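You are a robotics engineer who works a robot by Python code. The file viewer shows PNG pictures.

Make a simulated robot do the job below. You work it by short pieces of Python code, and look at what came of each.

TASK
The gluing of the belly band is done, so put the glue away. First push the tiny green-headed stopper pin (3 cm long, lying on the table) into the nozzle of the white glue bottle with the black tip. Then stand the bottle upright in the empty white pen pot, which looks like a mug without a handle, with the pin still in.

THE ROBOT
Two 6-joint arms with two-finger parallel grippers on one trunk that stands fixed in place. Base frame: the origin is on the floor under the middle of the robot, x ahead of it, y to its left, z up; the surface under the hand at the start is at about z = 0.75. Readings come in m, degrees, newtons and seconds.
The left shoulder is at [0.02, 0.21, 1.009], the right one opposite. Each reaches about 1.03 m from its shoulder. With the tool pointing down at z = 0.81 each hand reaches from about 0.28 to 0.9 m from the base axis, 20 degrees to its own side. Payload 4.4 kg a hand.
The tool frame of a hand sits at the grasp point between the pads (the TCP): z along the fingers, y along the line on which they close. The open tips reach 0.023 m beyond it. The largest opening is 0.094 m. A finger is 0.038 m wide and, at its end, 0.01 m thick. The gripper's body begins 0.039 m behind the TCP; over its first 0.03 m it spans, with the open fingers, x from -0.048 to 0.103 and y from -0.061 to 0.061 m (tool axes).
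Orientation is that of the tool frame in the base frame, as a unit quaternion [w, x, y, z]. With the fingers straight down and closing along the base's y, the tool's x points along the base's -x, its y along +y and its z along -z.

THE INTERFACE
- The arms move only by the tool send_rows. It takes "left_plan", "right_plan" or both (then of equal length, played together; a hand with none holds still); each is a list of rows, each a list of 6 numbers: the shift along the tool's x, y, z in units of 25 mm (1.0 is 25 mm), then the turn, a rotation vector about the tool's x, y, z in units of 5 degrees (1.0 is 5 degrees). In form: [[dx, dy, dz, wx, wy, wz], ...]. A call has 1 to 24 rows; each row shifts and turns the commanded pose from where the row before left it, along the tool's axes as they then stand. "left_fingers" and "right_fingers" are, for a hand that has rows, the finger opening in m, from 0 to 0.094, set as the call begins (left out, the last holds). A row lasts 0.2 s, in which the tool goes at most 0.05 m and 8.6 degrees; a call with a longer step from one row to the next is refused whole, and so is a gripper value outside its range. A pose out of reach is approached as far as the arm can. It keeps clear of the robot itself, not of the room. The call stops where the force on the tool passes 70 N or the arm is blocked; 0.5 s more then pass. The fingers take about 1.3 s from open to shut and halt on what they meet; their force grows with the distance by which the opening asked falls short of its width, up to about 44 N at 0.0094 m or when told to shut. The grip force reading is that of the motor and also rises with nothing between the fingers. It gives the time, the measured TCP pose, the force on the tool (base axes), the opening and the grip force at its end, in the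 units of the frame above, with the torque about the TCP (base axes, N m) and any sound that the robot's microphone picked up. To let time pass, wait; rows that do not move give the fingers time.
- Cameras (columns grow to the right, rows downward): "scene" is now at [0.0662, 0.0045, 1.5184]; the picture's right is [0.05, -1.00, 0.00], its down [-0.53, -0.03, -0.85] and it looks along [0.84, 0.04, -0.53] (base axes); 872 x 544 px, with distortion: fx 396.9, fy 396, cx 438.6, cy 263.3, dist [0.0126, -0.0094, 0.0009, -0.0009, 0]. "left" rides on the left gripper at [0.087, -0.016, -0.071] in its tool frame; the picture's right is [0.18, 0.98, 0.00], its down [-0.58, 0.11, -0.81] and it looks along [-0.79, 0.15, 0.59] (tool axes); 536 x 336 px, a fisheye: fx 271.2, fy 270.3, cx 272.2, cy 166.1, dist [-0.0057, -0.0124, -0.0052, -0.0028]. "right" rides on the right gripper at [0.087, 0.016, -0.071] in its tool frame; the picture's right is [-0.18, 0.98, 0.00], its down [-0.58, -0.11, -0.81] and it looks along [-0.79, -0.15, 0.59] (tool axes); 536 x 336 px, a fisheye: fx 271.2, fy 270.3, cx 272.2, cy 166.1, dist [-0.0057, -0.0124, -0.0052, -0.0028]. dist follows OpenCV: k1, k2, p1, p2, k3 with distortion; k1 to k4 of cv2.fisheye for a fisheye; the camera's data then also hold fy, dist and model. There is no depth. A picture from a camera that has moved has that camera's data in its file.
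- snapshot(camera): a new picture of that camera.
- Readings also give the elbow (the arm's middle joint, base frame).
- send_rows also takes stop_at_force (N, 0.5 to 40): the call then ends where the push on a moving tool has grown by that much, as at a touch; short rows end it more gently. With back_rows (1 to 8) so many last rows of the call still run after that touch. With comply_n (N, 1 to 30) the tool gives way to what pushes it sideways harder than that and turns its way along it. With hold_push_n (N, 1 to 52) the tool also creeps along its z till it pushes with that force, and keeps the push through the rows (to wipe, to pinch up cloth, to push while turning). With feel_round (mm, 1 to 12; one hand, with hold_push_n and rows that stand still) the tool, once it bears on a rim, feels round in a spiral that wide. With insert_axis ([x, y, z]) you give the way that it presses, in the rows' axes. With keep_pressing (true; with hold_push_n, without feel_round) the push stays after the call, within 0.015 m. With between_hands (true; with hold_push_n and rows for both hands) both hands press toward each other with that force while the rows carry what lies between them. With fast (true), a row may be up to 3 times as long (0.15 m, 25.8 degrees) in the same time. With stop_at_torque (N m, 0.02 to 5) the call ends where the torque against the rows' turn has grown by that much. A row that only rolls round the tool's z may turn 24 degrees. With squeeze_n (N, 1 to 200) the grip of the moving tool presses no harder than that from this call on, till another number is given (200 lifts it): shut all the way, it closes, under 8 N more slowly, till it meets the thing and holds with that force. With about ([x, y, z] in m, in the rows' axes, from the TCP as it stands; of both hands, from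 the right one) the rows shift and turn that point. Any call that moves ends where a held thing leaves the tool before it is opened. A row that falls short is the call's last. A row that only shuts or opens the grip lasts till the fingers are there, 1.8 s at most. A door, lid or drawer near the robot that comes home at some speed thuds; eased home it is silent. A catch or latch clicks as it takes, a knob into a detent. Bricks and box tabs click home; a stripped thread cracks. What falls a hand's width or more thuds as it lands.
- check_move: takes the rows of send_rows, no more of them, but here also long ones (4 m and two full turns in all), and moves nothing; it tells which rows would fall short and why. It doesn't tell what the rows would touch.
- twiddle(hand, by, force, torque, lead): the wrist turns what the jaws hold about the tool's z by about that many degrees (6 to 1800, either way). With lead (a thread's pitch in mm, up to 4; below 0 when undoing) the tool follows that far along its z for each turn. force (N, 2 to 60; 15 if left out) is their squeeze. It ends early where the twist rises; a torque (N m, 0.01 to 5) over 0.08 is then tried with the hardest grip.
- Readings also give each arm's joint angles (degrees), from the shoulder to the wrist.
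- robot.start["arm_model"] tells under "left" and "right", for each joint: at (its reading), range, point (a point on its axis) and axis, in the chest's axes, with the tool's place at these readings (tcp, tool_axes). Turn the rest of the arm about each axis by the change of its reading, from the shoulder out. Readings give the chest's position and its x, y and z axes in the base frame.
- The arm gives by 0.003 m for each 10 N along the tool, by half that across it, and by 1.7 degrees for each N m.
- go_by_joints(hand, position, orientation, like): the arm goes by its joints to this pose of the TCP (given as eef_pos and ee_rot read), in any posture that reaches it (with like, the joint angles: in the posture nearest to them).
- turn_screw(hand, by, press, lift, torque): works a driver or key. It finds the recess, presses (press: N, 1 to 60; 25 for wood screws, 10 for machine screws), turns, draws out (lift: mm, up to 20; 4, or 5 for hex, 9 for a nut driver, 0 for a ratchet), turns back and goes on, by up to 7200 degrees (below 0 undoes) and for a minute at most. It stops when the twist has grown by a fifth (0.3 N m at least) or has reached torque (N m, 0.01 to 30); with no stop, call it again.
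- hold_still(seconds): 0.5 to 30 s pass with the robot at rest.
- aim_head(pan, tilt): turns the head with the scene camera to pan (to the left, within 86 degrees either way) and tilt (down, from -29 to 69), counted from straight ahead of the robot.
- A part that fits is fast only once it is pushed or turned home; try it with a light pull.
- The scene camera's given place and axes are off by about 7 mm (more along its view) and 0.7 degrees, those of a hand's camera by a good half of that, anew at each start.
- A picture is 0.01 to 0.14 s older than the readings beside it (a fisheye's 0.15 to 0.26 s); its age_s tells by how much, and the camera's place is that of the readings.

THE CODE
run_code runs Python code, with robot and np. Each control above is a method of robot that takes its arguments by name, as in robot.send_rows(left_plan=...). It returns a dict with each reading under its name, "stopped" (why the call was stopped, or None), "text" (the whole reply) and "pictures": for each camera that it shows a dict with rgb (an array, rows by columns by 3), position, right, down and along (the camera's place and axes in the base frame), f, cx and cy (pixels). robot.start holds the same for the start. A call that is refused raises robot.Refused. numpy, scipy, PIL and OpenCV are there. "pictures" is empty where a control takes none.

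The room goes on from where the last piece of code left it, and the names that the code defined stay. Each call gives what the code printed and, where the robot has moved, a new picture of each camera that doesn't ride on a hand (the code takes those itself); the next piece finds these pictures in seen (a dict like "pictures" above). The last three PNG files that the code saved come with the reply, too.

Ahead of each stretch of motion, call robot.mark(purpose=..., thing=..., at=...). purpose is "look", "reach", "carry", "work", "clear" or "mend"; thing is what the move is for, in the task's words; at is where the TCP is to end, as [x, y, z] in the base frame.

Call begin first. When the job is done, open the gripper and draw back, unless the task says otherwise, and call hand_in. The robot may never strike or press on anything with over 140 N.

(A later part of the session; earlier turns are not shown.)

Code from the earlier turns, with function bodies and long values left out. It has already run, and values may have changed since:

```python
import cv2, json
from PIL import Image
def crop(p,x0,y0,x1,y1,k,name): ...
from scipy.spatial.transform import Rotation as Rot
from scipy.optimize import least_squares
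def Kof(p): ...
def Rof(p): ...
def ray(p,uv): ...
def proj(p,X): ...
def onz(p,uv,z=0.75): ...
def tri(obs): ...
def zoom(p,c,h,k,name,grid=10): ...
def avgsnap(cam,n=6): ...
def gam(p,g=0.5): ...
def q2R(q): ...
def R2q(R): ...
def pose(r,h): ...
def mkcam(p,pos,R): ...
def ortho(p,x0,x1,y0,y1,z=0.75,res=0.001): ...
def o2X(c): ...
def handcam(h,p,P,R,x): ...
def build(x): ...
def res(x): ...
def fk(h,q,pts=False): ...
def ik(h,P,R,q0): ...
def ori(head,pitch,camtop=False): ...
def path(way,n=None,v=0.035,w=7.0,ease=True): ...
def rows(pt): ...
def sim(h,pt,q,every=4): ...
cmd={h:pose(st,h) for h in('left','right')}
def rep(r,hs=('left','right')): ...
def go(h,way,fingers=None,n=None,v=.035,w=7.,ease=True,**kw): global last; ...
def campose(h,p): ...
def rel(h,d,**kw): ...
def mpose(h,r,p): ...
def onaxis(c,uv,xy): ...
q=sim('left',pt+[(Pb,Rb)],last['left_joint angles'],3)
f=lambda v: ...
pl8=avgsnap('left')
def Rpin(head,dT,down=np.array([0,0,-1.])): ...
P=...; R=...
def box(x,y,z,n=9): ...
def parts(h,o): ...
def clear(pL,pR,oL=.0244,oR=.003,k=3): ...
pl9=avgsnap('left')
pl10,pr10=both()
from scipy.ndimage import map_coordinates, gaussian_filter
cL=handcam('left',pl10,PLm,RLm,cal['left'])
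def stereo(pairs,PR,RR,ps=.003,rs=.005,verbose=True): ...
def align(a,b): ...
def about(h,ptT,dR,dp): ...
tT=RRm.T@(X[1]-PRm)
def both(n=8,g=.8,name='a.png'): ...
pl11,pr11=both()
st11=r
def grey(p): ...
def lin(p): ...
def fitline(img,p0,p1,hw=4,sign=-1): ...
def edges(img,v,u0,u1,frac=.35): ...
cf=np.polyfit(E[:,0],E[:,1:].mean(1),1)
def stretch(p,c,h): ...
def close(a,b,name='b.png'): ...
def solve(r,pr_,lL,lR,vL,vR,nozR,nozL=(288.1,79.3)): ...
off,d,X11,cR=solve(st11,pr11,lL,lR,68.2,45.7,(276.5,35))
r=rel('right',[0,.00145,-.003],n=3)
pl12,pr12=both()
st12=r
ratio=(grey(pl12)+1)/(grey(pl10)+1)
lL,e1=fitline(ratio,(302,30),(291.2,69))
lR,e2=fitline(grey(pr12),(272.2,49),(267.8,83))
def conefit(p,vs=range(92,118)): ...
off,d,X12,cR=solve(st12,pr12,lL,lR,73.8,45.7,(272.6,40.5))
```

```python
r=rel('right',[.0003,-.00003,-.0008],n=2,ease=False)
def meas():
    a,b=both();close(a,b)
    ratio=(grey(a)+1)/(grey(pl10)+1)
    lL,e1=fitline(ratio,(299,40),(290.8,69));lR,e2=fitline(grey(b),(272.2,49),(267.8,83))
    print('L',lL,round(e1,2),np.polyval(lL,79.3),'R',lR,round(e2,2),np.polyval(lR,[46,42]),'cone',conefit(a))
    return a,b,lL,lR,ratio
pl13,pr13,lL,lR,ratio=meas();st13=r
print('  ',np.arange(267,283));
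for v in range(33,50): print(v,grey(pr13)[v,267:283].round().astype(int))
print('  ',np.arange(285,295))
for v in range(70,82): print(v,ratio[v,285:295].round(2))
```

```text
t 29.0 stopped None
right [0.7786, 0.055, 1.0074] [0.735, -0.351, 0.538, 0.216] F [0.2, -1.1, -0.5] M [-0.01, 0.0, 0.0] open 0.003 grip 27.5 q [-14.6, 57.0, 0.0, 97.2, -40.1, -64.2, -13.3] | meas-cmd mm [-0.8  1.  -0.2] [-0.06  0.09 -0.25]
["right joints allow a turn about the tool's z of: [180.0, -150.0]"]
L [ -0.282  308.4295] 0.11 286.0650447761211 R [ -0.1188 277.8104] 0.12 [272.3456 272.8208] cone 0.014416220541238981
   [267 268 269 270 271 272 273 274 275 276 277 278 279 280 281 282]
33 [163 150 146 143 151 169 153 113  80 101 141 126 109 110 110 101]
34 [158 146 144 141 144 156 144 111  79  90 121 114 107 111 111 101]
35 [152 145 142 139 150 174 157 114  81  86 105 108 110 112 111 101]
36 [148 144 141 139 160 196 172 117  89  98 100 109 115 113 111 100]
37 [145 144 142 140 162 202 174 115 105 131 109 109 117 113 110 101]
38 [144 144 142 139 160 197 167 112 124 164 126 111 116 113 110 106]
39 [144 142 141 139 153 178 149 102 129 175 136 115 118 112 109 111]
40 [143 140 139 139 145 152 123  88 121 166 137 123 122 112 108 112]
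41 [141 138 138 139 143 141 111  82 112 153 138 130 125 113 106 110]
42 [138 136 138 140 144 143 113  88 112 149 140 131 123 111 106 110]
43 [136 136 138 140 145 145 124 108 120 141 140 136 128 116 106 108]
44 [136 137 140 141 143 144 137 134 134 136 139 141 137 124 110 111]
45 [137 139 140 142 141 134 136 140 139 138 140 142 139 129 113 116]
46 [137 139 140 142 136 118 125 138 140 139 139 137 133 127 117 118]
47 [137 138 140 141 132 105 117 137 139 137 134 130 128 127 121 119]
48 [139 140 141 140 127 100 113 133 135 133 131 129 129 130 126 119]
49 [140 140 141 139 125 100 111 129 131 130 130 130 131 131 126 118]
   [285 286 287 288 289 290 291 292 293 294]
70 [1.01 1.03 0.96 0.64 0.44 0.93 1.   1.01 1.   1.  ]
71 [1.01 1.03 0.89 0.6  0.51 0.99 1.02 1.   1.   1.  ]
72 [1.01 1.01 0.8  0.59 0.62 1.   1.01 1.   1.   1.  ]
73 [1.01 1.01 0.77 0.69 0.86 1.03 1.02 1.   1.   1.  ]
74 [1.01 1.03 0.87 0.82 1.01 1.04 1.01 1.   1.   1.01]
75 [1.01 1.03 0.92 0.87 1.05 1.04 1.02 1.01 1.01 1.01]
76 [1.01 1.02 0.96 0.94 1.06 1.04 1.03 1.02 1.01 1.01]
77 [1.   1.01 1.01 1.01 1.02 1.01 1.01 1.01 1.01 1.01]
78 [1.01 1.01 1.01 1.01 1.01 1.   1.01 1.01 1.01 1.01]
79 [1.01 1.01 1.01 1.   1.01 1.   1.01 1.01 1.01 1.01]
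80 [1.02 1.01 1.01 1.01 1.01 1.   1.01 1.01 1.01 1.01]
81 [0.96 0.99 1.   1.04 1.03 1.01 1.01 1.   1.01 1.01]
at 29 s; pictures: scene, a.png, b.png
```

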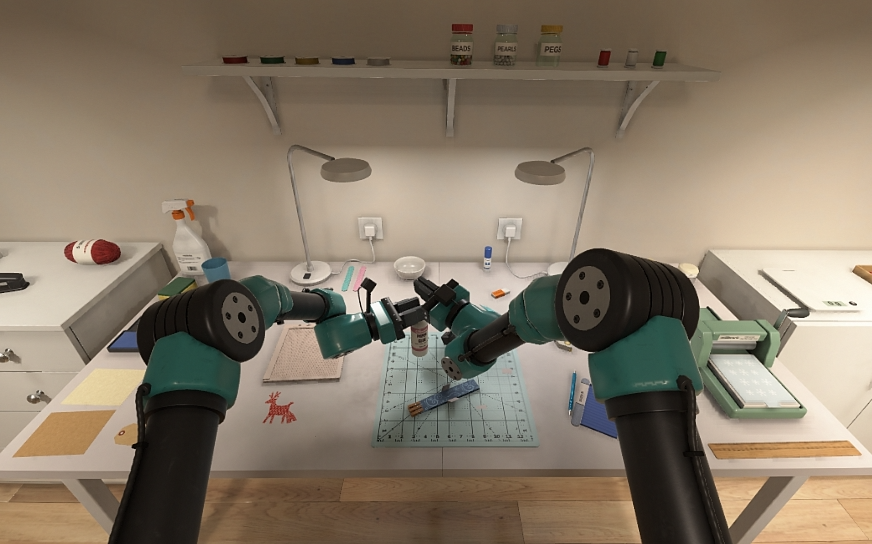

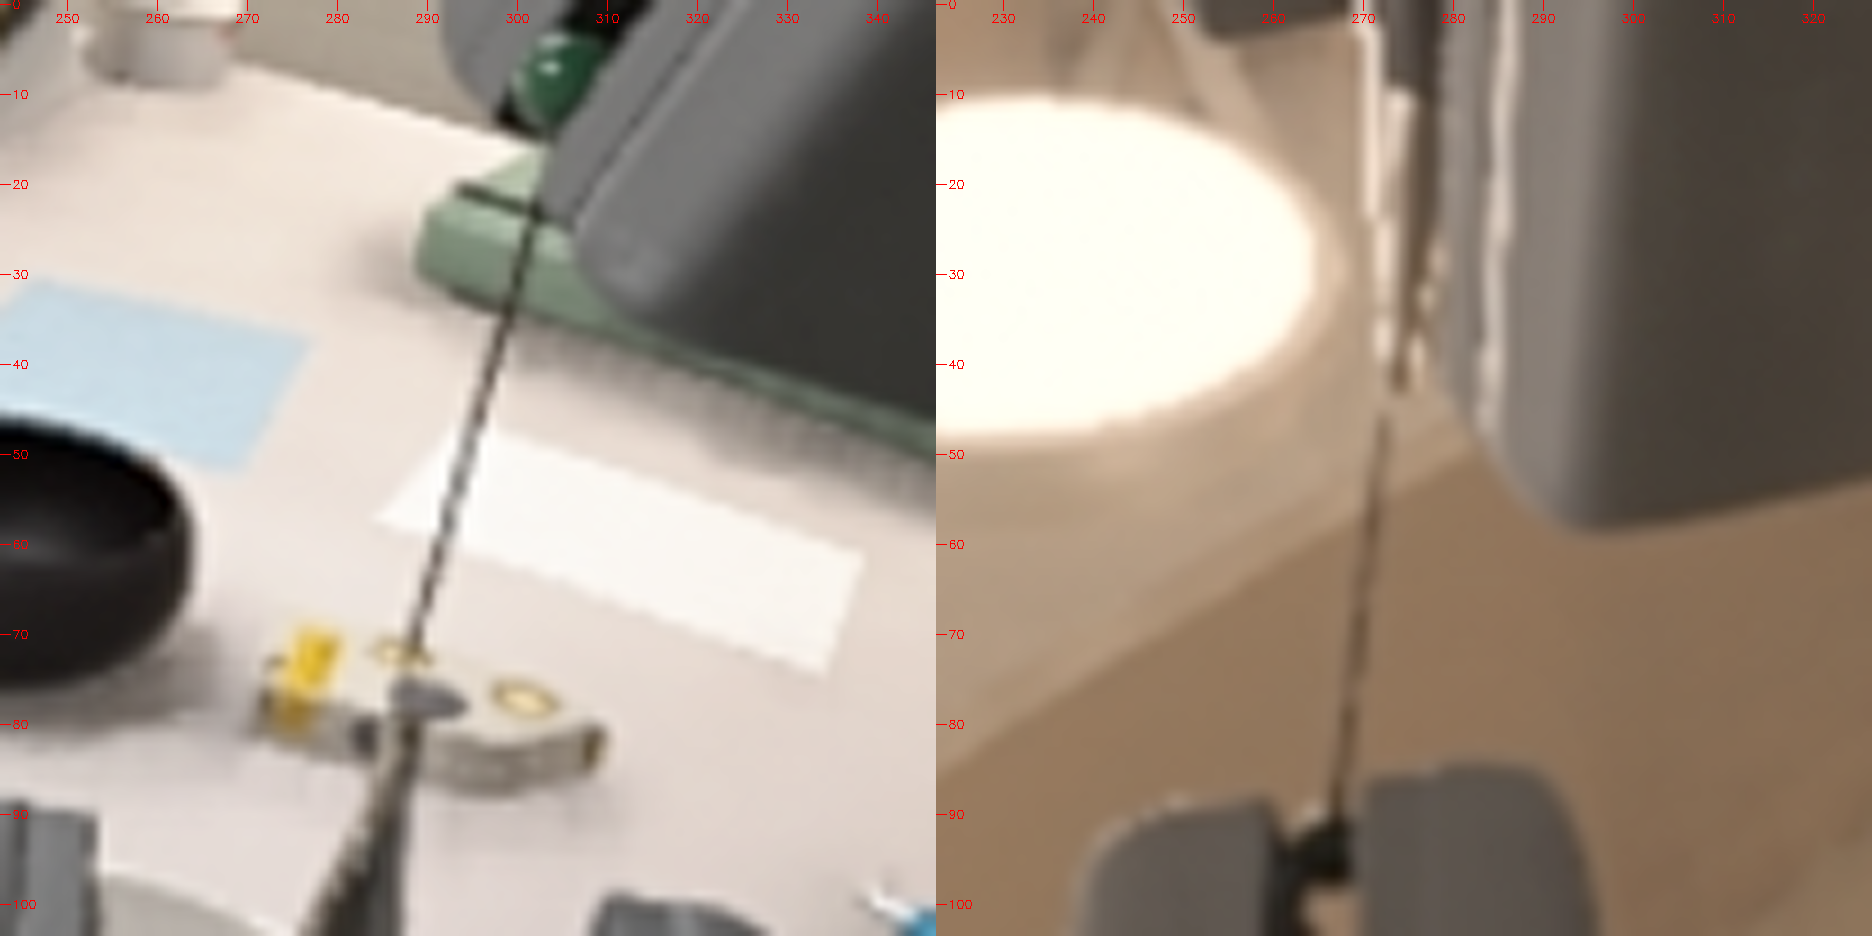

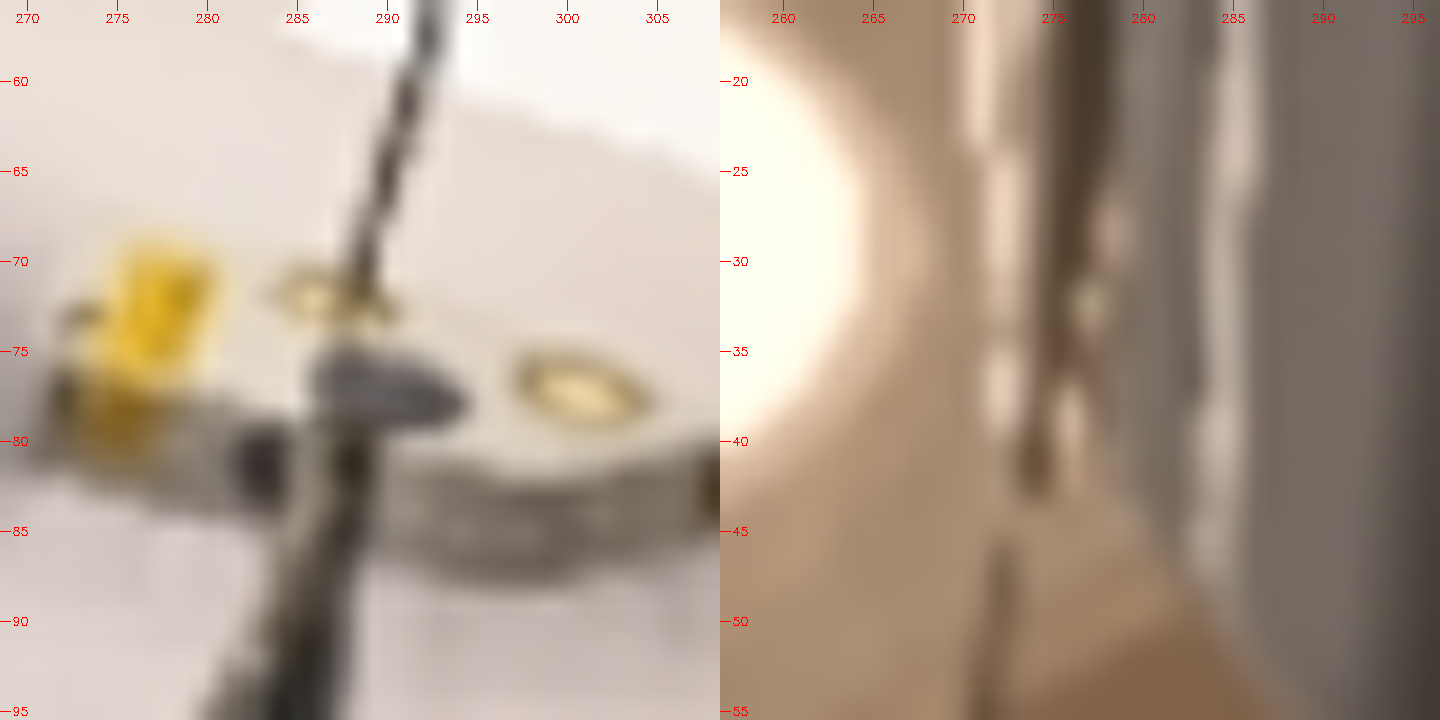

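```python
def shift(a,b,box):
    w=np.eye(2,3,dtype=np.float32);m=np.zeros((336,536),np.uint8);m[box[1]:box[3],box[0]:box[2]]=1
    return cv2.findTransformECC(grey(a),grey(b),w,cv2.MOTION_TRANSLATION,(3,100,1e-6),m,3)[1][:,2]
def bgs(a,b): return [shift(a,b,bx).round(2) for bx in ((195,5,255,55),(50,35,125,145),(470,295,500,320))]
print('11-12',bgs(pr11,pr12),shift(pl11,pl12,(140,40,270,110)));print('12-13',bgs(pr12,pr13),shift(pl12,pl13,(140,40,270,110)))
r=robot.hold_still(seconds=1.0);rep(r)
pl14,pr14,lL,lR,ratio=meas();st14=r
print('13-14',bgs(pr13,pr14),shift(pl13,pl14,(140,40,270,110)),shift(pr13,pr14,(268,5,300,60)))
q=np.array(r['right_joint angles']);P,R=fk('right',q);tip0=P+R@tT
for i in (0,1,3,4,5,6):
    q2=q.copy();q2[i]+=.1;P2,R2=fk('right',q2);print(i,((P2+R2@tT-tip0)*1000).round(2),np.degrees(Rot.from_matrix(R2@R.T).as_rotvec()).round(3))
for dd in ([0,.00145,-.003],[.0003,0,-.0008],[0,0,-.001],[-.001,0,0],[0,.001,0]): print(dd,(ik('right',P+dd,R,q)[0]-q).round(3))
```

```text
Traceback (most recent call last):
  File "code33", line 6, in <module>
    print('11-12',bgs(pr11,pr12),shift(pl11,pl12,(140,40,270,110)));print('12-13',bgs(pr12,pr13),shift(pl12,pl13,(140,40,270,110)))
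                  ~~~^^^^^^^^^^^
  File "code33", line 5, in bgs
    def bgs(a,b): return [shift(a,b,bx).round(2) for bx in ((195,5,255,55),(50,35,125,145),(470,295,500,320))]
                          ~~~~~^^^^^^^^
  File "code33", line 4, in shift
    return cv2.findTransformECC(grey(a),grey(b),w,cv2.MOTION_TRANSLATION,(3,100,1e-6),m,3)[1][:,2]
           ~~~~~~~~~~~~~~~~~~~~^^^^^^^^^^^^^^^^^^^^^^^^^^^^^^^^^^^^^^^^^^^^^^^^^^^^^^^^^^^
cv2.error: OpenCV(4.12.0) /io/opencv/modules/video/src/ecc.cpp:574: error: (-7:Iterations do not converge) NaN encountered. in function 'findTransformECC'
at 29 s; pictures: none, as the robot has not moved
```

```python
def shift(a,b,bx,x0=(0,0)):
    A=gaussian_filter(grey(a),.8).astype(float);B=gaussian_filter(grey(b),.8).astype(float)
    V,U=np.mgrid[bx[1]:bx[3],bx[0]:bx[2]];T=A[V,U].ravel()
    so=least_squares(lambda v:map_coordinates(B,[V.ravel()+v[1],U.ravel()+v[0]],order=3,mode='nearest')*v[2]+v[3]-T,[x0[0]+.01,x0[1]+.01,1,0.01],diff_step=1e-3,x_scale=[1,1,.1,10])
    return so.x[:2].round(2)
def bgs(a,b): return [shift(a,b,bx) for bx in ((195,6,245,55),(50,35,125,145),(470,295,500,320))]
print('11-12',bgs(pr11,pr12),shift(pl11,pl12,(140,40,270,85)));print('12-13',bgs(pr12,pr13),shift(pl12,pl13,(140,40,270,85)))
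r=robot.hold_still(seconds=1.0);rep(r)
pl14,pr14,lL,lR,ratio=meas();st14=r
print('13-14',bgs(pr13,pr14),shift(pl13,pl14,(140,40,270,85)),shift(pr13,pr14,(268,5,300,40)))
q=np.array(r['right_joint angles']);P,R=fk('right',q);tip0=P+R@tT
for i in (0,1,3,4,5,6):
    q2=q.copy();q2[i]+=.1;P2,R2=fk('right',q2);print(i,((P2+R2@tT-tip0)*1000).round(2),np.degrees(Rot.from_matrix(R2@R.T).as_rotvec()).round(3))
for dd in ([0,.00145,-.003],[.0003,0,-.0008],[0,0,-.001],[-.001,0,0],[0,.001,0]): print(dd,(ik('right',P+dd,R,q)[0]-q).round(3))
```

```text
11-12 [array([-1.18,  1.11]), array([-0.3 ,  1.27]), array([ 0.31, -0.49])] [ 0.04 -0.04]
12-13 [array([0.3 , 0.54]), array([0.08, 0.36]), array([ 0.2 , -0.15])] [-0.01  0.  ]
t 30.0 stopped None
left [0.79, 0.085, 0.9352] [0.389, 0.57, -0.35, 0.634] F [0.3, -0.5, -1.0] M [0.02, 0.0, 0.02] open 0.0244 grip 26.1 q [5.6, 61.6, 0.0, 68.7, 94.9, 65.8, 41.9] | meas-cmd mm [-2.2 -1.2 -0.2] [-0.06 -0.05 -0.08]
right [0.7786, 0.0551, 1.0073] [0.735, -0.351, 0.538, 0.216] F [0.6, 0.0, -0.2] M [0.02, 0.01, 0.02] open 0.003 grip 27.1 q [-14.6, 57.0, 0.0, 97.2, -40.1, -64.2, -13.3] | meas-cmd mm [-0.8  1.1 -0.3] [-0.06  0.09 -0.25]
[]
L [ -0.2913 311.4393] 0.12 288.3415488824477 R [ -0.1163 277.5526] 0.13 [272.2038 272.6689] cone 0.009504258105837292
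13-14 [array([-0.28, -0.22]), array([-0.15, -0.19]), array([-0.08,  0.49])] [-0.01  0.  ] [-2.46 -1.15]
0 [ 0.44 -1.28 -0.47] [ 0.     0.034 -0.094]
1 [-0.23  0.43 -1.36] [-0.025  0.091  0.033]
3 [-0.6   0.09 -0.71] [-0.025  0.091  0.033]
4 [ 0.14 -0.26 -0.06] [ 0.042  0.041 -0.081]
5 [ 0.01 -0.02 -0.35] [-0.075  0.065 -0.006]
6 [-0.06  0.05 -0.01] [0.064 0.075 0.018]
[0, 0.00145, -0.003] [-0.036  0.328  0.    -0.112  0.104 -0.155 -0.167]
[0.0003, 0, -0.0008] [ 0.032  0.092  0.    -0.068 -0.026 -0.027 -0.005]
[0, 0, -0.001] [ 0.03   0.086  0.    -0.01  -0.008 -0.067 -0.044]
[-0.001, 0, 0] [-0.027 -0.076  0.     0.2    0.067 -0.088 -0.099]
[0, 0.001, 0] [-0.086  0.048  0.    -0.057  0.088  0.031 -0.025]
at 30 s; pictures: scene, a.png, b.png
```

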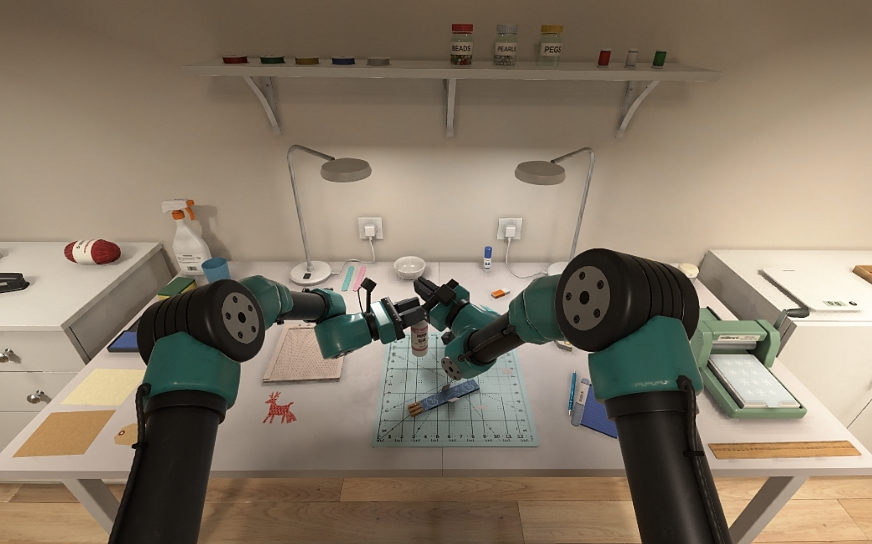

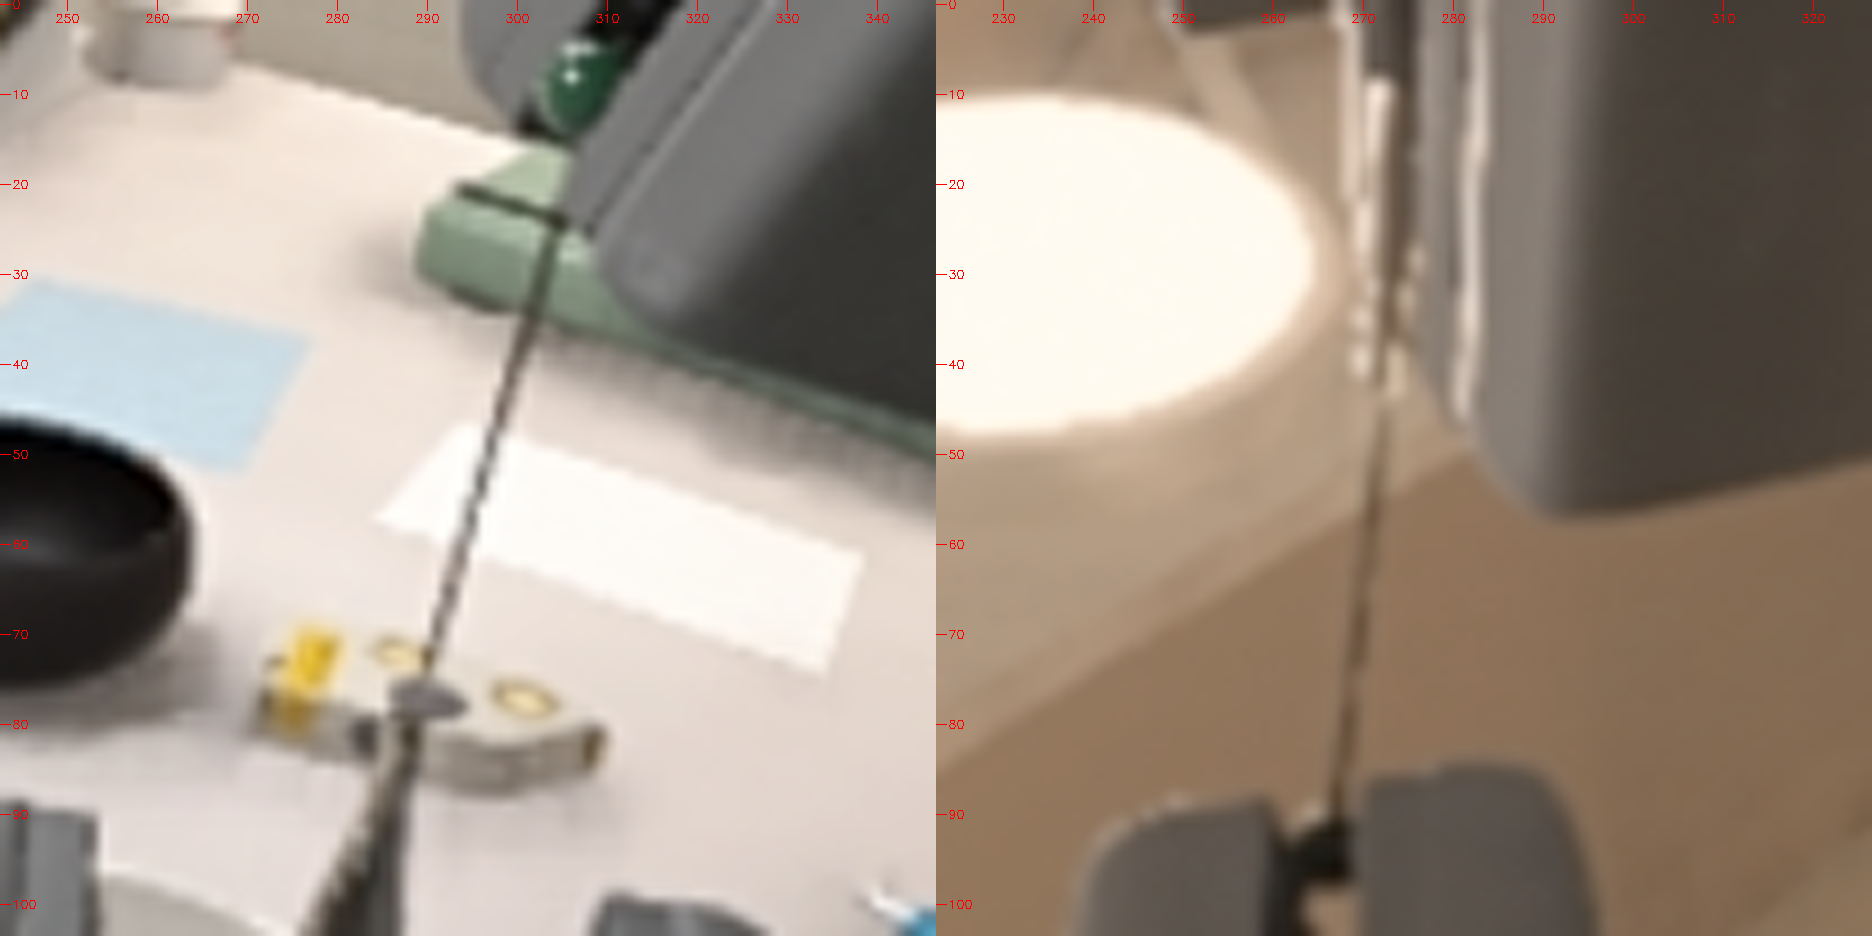

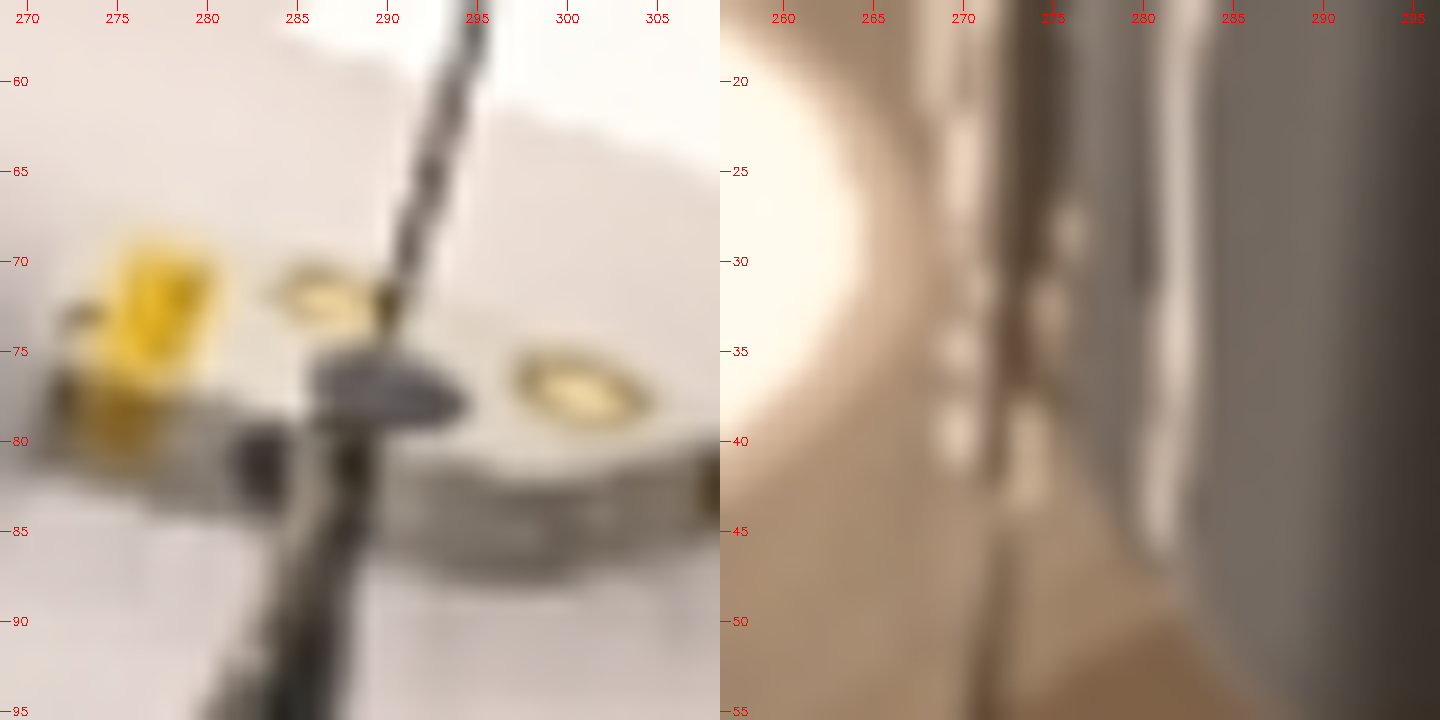

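```python
def quick(n=4):
    a=avgsnap('left',n);b=avgsnap('right',n)
    ratio=(grey(a)+1)/(grey(pl10)+1)
    lL,_=fitline(ratio,(299,40),(290.8,69),hw=6);lL,_=fitline(ratio,(np.polyval(lL,40),40),(np.polyval(lL,69),69));lR,_=fitline(grey(b),(271.7,53),(267.8,83))
    sh=shift(pr12,b,(268,8,278,40),x0=(0,2));nz=np.array([272.6,40.5])+sh
    eL=np.polyval(lL,79.3)-288.1;eR=nz[0]-np.polyval(lR,nz[1])
    J=np.zeros((2,2))
    for k in range(2):
        e=np.eye(3)[k]*.001
        dl=proj(cL,X12[1]+e)-proj(cL,X12[1]);J[0,k]=dl[0]-lL[0]*dl[1]
        dr=proj(cR,X12[1]-e)-proj(cR,X12[1]);J[1,k]=dr[0]-lR[0]*dr[1]
    err=np.linalg.solve(J,[eL,eR])
    print('age',a['age_s'],b['age_s'],'eL %.2f eR %.2f'%(eL,eR),'nozR',nz,'pinR46 %.2f'%np.polyval(lR,46),'pin-nozzle mm',err.round(2))
    return a,b,err
a,b,err=quick()
r=rel('right',[-err[0]*.001,-err[1]*.001,0],n=1,ease=False)
a,b,err=quick()
r=robot.hold_still(seconds=.5);rep(r,('right',))
pl15,pr15,err=quick(8);close(pl15,pr15)
```

```text
age 0.19 0.196 eL 0.25 eR -0.99 nozR [271.59  42.37] pinR46 272.16 pin-nozzle mm [-0.19  0.34]
t 30.3 stopped None
right [0.7786, 0.0551, 1.0073] [0.735, -0.352, 0.537, 0.217] F [-0.1, 0.3, 0.9] M [0.01, -0.01, 0.01] open 0.003 grip 27.1 q [-14.6, 57.0, 0.0, 97.2, -40.1, -64.2, -13.3] | meas-cmd mm [-1.   1.5 -0.3] [-0.06  0.02 -0.06]
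["right joints allow a turn about the tool's z of: [180.0, -150.0]"]
age 0.189 0.195 eL 0.20 eR -0.90 nozR [271.62  42.35] pinR46 272.10 pin-nozzle mm [-0.16  0.32]
t 30.8 stopped None
right [0.7786, 0.0551, 1.0073] [0.735, -0.352, 0.537, 0.217] F [-1.1, 0.6, 0.0] M [-0.02, 0.02, 0.03] open 0.003 grip 27.1 q [-14.6, 57.0, 0.0, 97.2, -40.1, -64.2, -13.3] | meas-cmd mm [-1.   1.5 -0.3] [-0.06  0.02 -0.06]
[]
age 0.199 0.205 eL 0.16 eR -0.83 nozR [271.63  42.36] pinR46 272.05 pin-nozzle mm [-0.15  0.3 ]
at 31 s; pictures: scene, b.png
```

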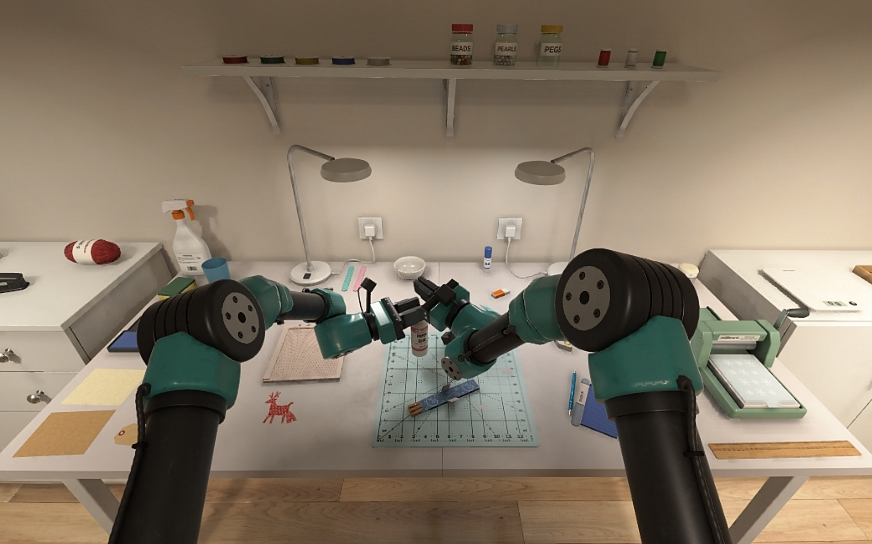

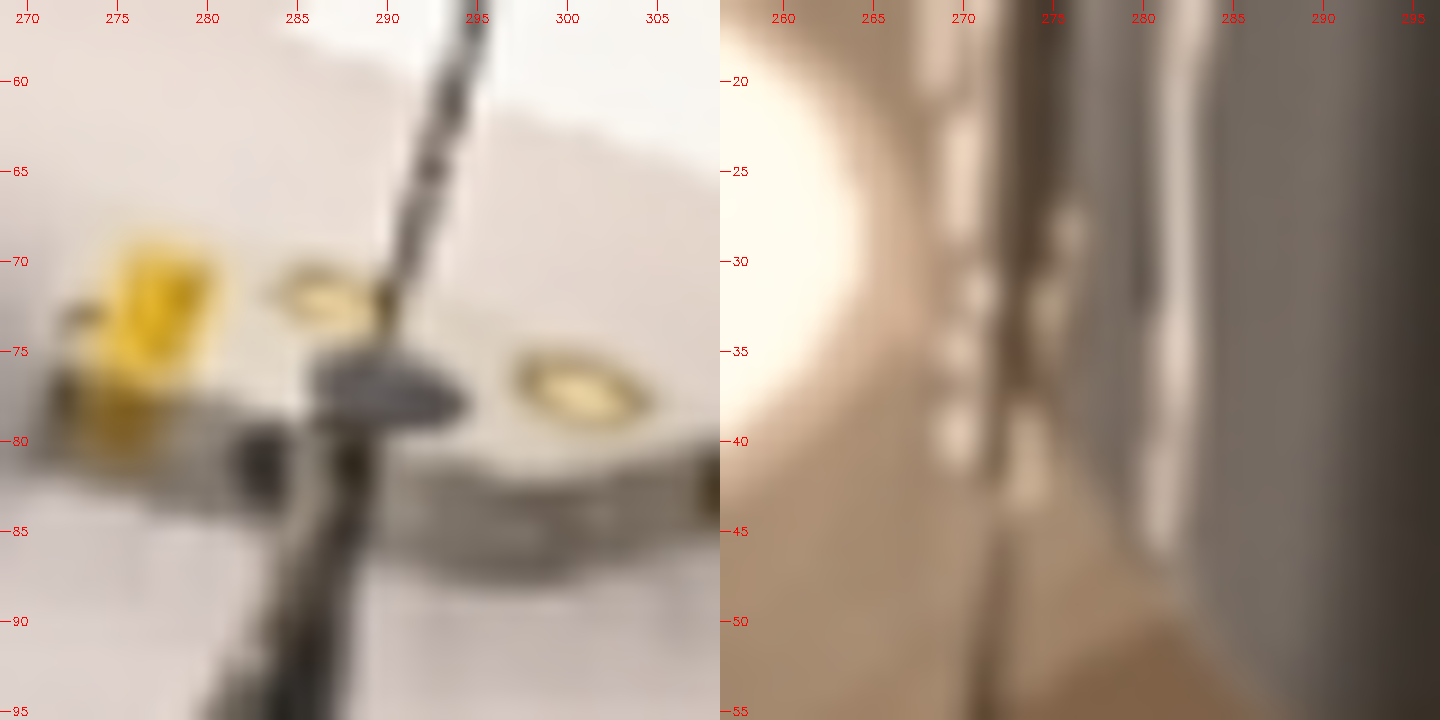

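```python
r=rel('right',[0,0,-.0005],n=2,ease=False)
a,b,err=quick()
r=robot.hold_still(seconds=.5);rep(r,('right',))
pl16,pr16,err=quick(8);close(pl16,pr16)
```

```text
t 31.4 stopped None
right [0.7789, 0.0549, 1.0065] [0.735, -0.351, 0.538, 0.216] F [-0.2, -0.5, 0.3] M [0.0, 0.01, 0.01] open 0.003 grip 26.7 q [-14.5, 57.2, 0.0, 97.1, -40.2, -64.2, -13.3] | meas-cmd mm [-0.7  1.3 -0.6] [-0.06  0.09 -0.25]
["right joints allow a turn about the tool's z of: [180.0, -150.0]"]
age 0.171 0.177 eL -2.12 eR 1.07 nozR [272.97  46.19] pinR46 271.92 pin-nozzle mm [0.73 0.32]
t 31.9 stopped None
right [0.7788, 0.0549, 1.0067] [0.735, -0.351, 0.538, 0.216] F [0.4, 0.5, -0.1] M [0.02, 0.05, 0.0] open 0.003 grip 27.7 q [-14.5, 57.2, 0.0, 97.1, -40.2, -64.2, -13.3] | meas-cmd mm [-0.8  1.3 -0.4] [-0.06  0.09 -0.25]
[]
age 0.18 0.186 eL -1.17 eR 0.40 nozR [271.93  49.82] pinR46 271.95 pin-nozzle mm [0.38 0.26]
at 32 s; pictures: scene, b.png
```

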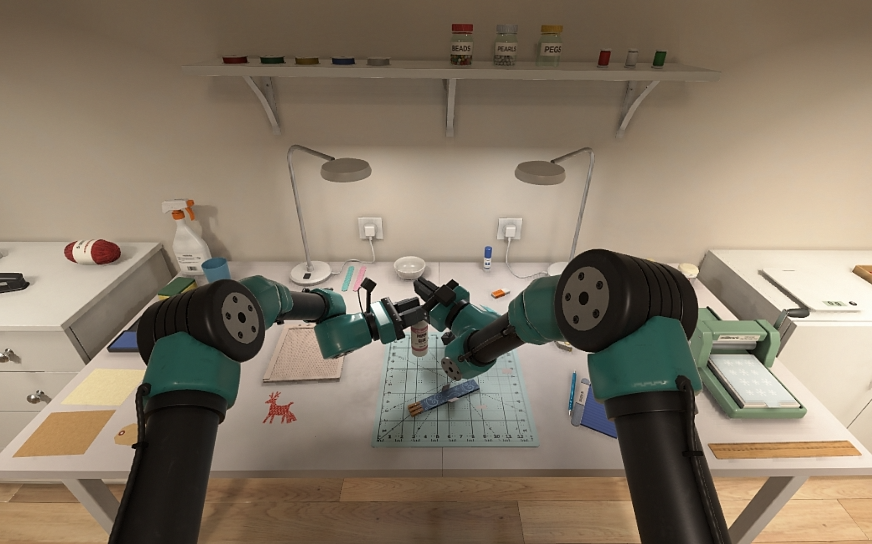

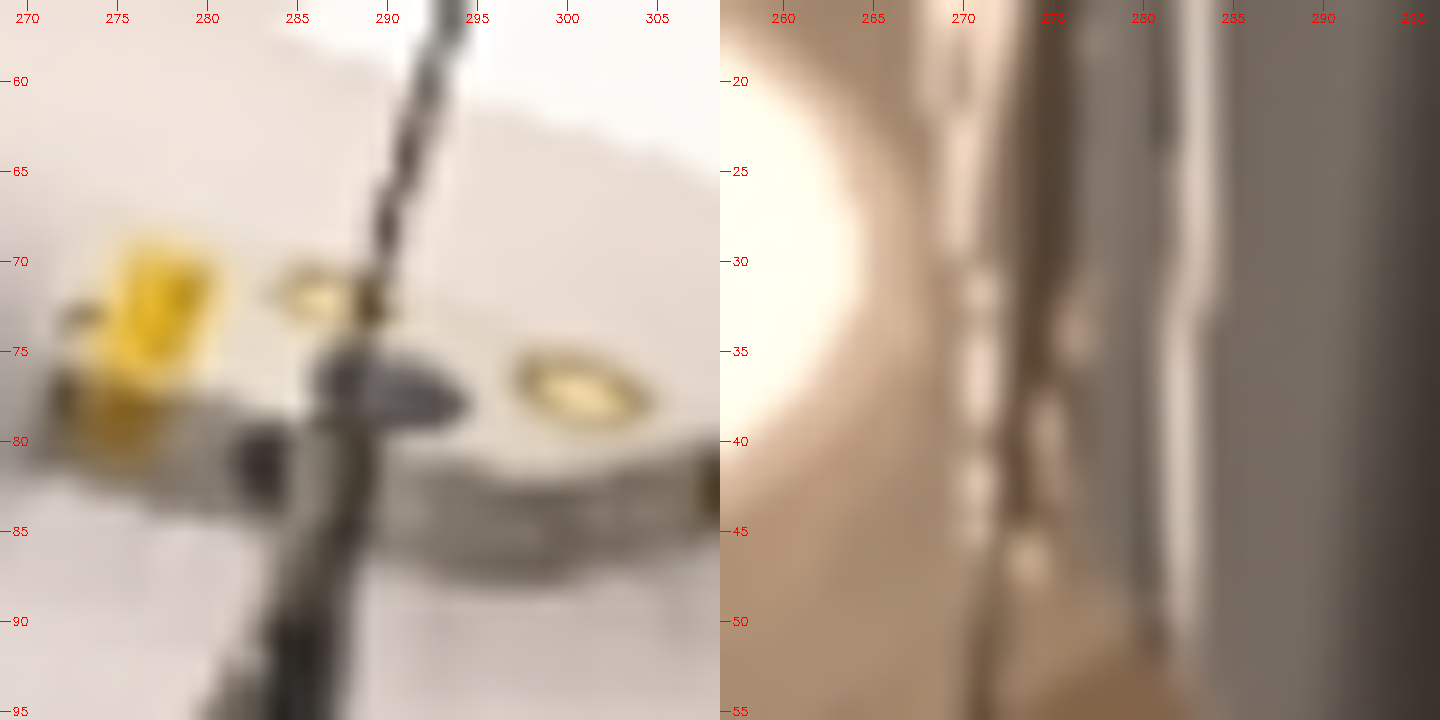

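```python
def headc(p,box=(285,0,320,85)):
    im=p['f32'][box[1]:box[3],box[0]:box[2]];g=im[...,1]-im[...,0];m=((g>14)&(im[...,0]<75)).astype(np.uint8)
    n,lab,stt,cen=cv2.connectedComponentsWithStats(m);k=1+np.argmax(stt[1:,4]);pts=np.argwhere(lab==k)[:,::-1].astype(np.float32)
    (u,v),rad=cv2.minEnclosingCircle(pts);return np.round([u+box[0],v+box[1],rad],2)
for n,p,q_ in (('12',pl12,pr12),('13',pl13,pr13),('14',pl14,pr14),('15',pl15,pr15),('16a',a,b),('16',pl16,pr16)):
    print(n,headc(p),shift(pl12,p,(303,2,316,13),x0=headc(p)[:2]-headc(pl12)[:2]),'fingercorner R',shift(pr12,q_,(279,38,305,60),x0=(0,3)),'bgL',shift(pl12,p,(140,40,270,85)),'headR',shift(pr12,q_,(260,87,270,101)))
Image.fromarray(np.hstack([zoom(gam(p,.8),(297,48),48,8,None)[:,150:620] for p in (pl15,a,pl16)])).save('a.png')
Image.fromarray(np.hstack([zoom(stretch(p,(273,45),14),(273,45),14,18,None,5) for p in (pr15,b,pr16)])).save('b.png')
Image.fromarray(np.hstack([zoom(np.clip(128+2*(p['f32']-pl10['f32']*grey(p)[60:70,270:285].mean()/grey(pl10)[60:70,270:285].mean()),0,255).astype(np.uint8),(288,76),14,18,None,5) for p in (pl15,a,pl16)])).save('c.png')
```

```text
12 [308.27   7.73   4.62] [0. 0.] fingercorner R [-0.  0.] bgL [-0.  0.] headR [ 0. -0.]
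13 [304.27   7.73   4.62] [-3.42  0.46] fingercorner R [1.84 3.42] bgL [-0.01  0.  ] headR [-0.01  0.02]
14 [307.     9.     4.47] [-0.8   1.45] fingercorner R [-1.1   2.11] bgL [-0.02  0.  ] headR [0.   0.02]
15 [307.73   9.27   4.62] [-0.69  1.35] fingercorner R [-1.01  2.12] bgL [-0.02  0.01] headR [-0.    0.01]
16a [304.    11.5    4.61] [-4.04  3.62] fingercorner R [0.86 6.53] bgL [ 0.03 -0.05] headR [-0.02  0.05]
16 [305.56  12.12   4.65] [-3.31  4.55] fingercorner R [0.01 6.46] bgL [-0.02  0.  ] headR [-0.02  0.04]
at 32 s; pictures: a.png, b.png, c.png
```

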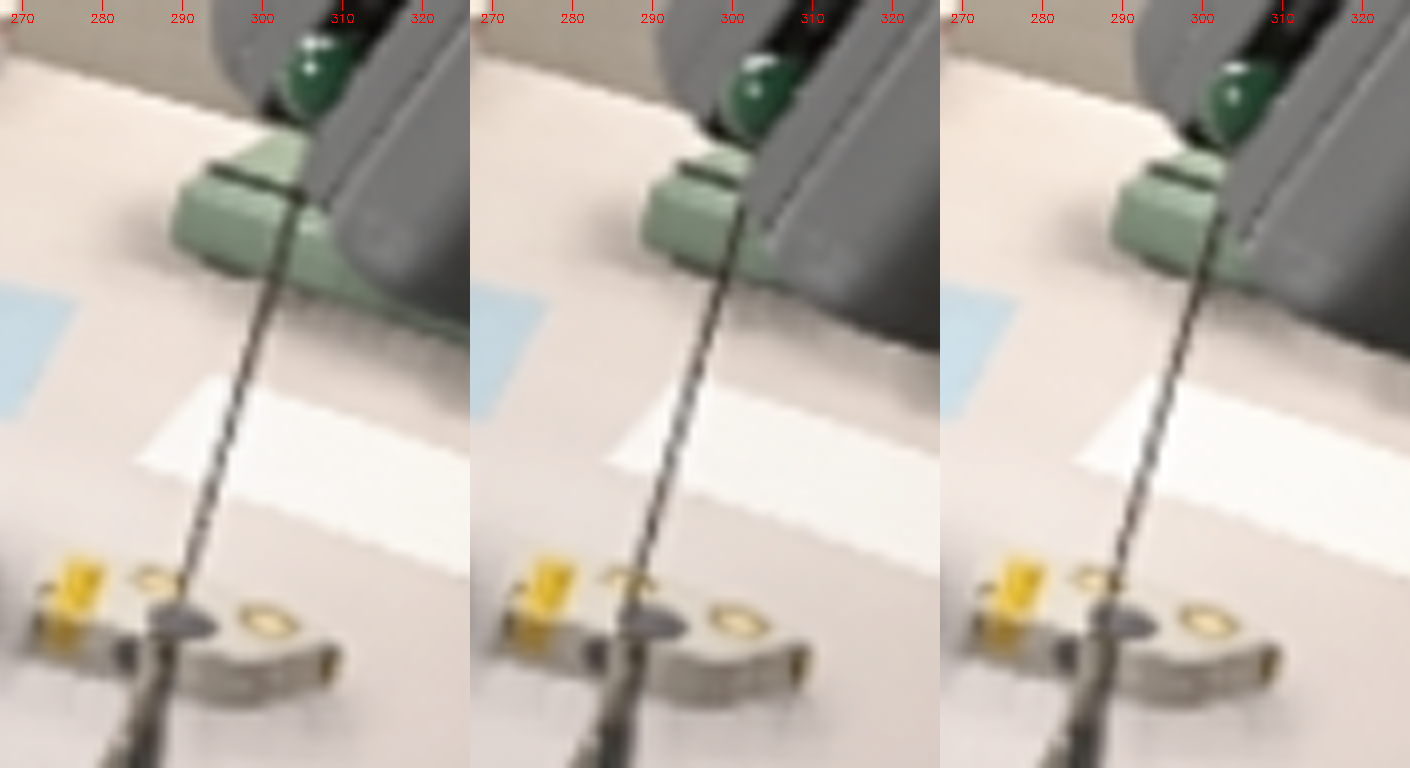

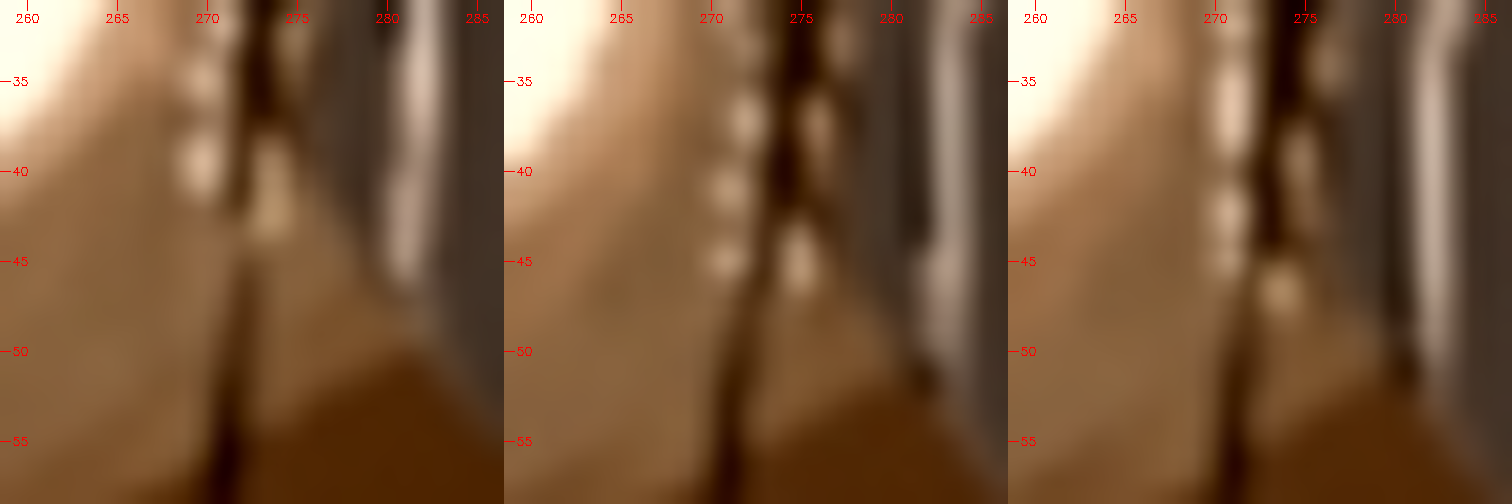

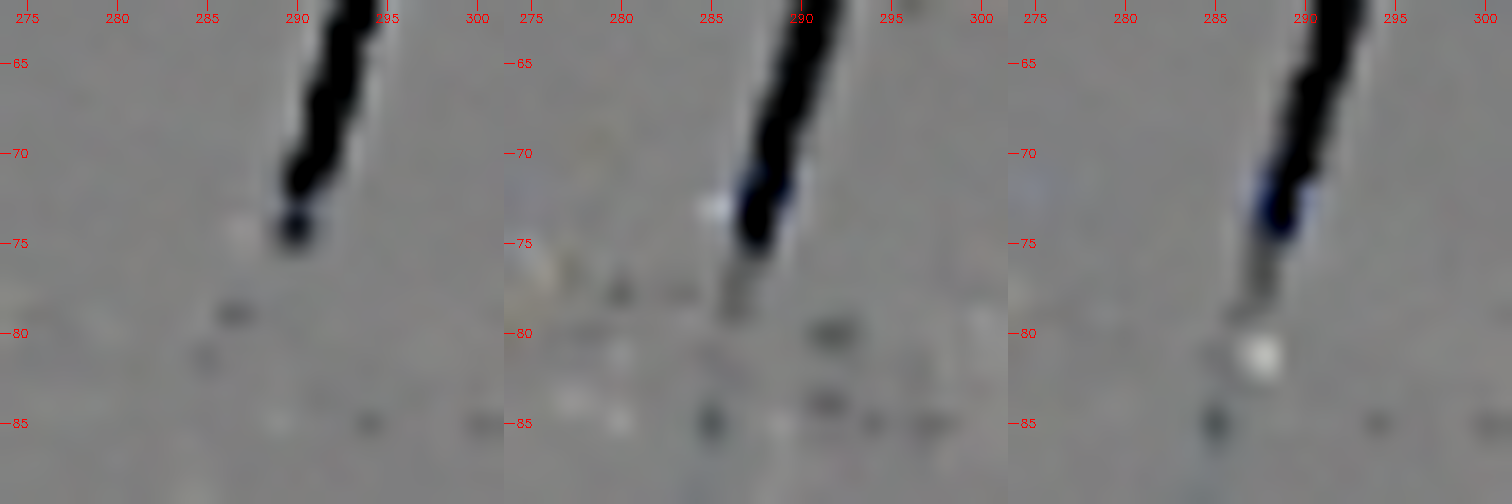

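```python
def quick2(nzv,n=6):
    a=avgsnap('left',n);b=avgsnap('right',n);h=headc(a)
    ratio=(grey(a)+1)/(grey(pl10)+1);v0=min(int(h[1]+24),64)
    lL,_=fitline(ratio,(288.1+.29*(79.3-v0),v0),(290.8,70),hw=5);lL,_=fitline(ratio,(np.polyval(lL,v0),v0),(np.polyval(lL,70),70))
    v1=min(int(nzv+6),78);lR,_=fitline(grey(b),(272-.115*(v1-46),v1),(267.7,84))
    print('head',h,'eL %.2f'%(np.polyval(lL,79.3)-288.1),'slope',lL[0].round(3),'pinR46 %.2f'%np.polyval(lR,46),'cone',round(conefit(a),2))
    Image.fromarray(np.hstack([zoom(gam(a,.8),(293,62),52,9,None)[:,100:850],zoom(gam(b,.8),(272,62),52,9,None)[:,100:850]])).save('a.png')
    Image.fromarray(np.hstack([zoom(a,(289,76),20,18,None,5),zoom(b,(271,nzv),20,18,None,5)])).save('b.png')
    return a,b
r=go('right',[(cmd['right'][0]+[-.0004,-.00026,-.0006],cmd['right'][1]),(cmd['right'][0]+[-.0004,-.00026,-.003],cmd['right'][1])],n=5,ease=False,stop_at_force=2.5)
pl17,pr17=quick2(53)
```

```text
t 33.0 stopped stopped in row 3 (right hand): the force on the tool changed by as much as was asked; the commanded pose now lies on the row's line, as far along as the tool got
right [0.7785, 0.0548, 1.0054] [0.735, -0.352, 0.537, 0.217] F [-0.2, 0.8, 0.7] M [0.06, -0.03, 0.0] open 0.003 grip 26.9 q [-14.5, 57.2, 0.0, 97.2, -40.2, -64.4, -13.4] | meas-cmd mm [0. 0. 0.] [0. 0. 0.]
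["right joints allow a turn about the tool's z of: [180.0, -150.0]", "stopped in row 3 (right hand): the force on the tool changed by as much as was asked; the commanded pose now lies on the row's line, as far along as the tool got"]
head [306.5   14.     4.72] eL 0.20 slope -0.294 pinR46 271.75 cone 0.02
at 33 s; pictures: scene, a.png, b.png
```

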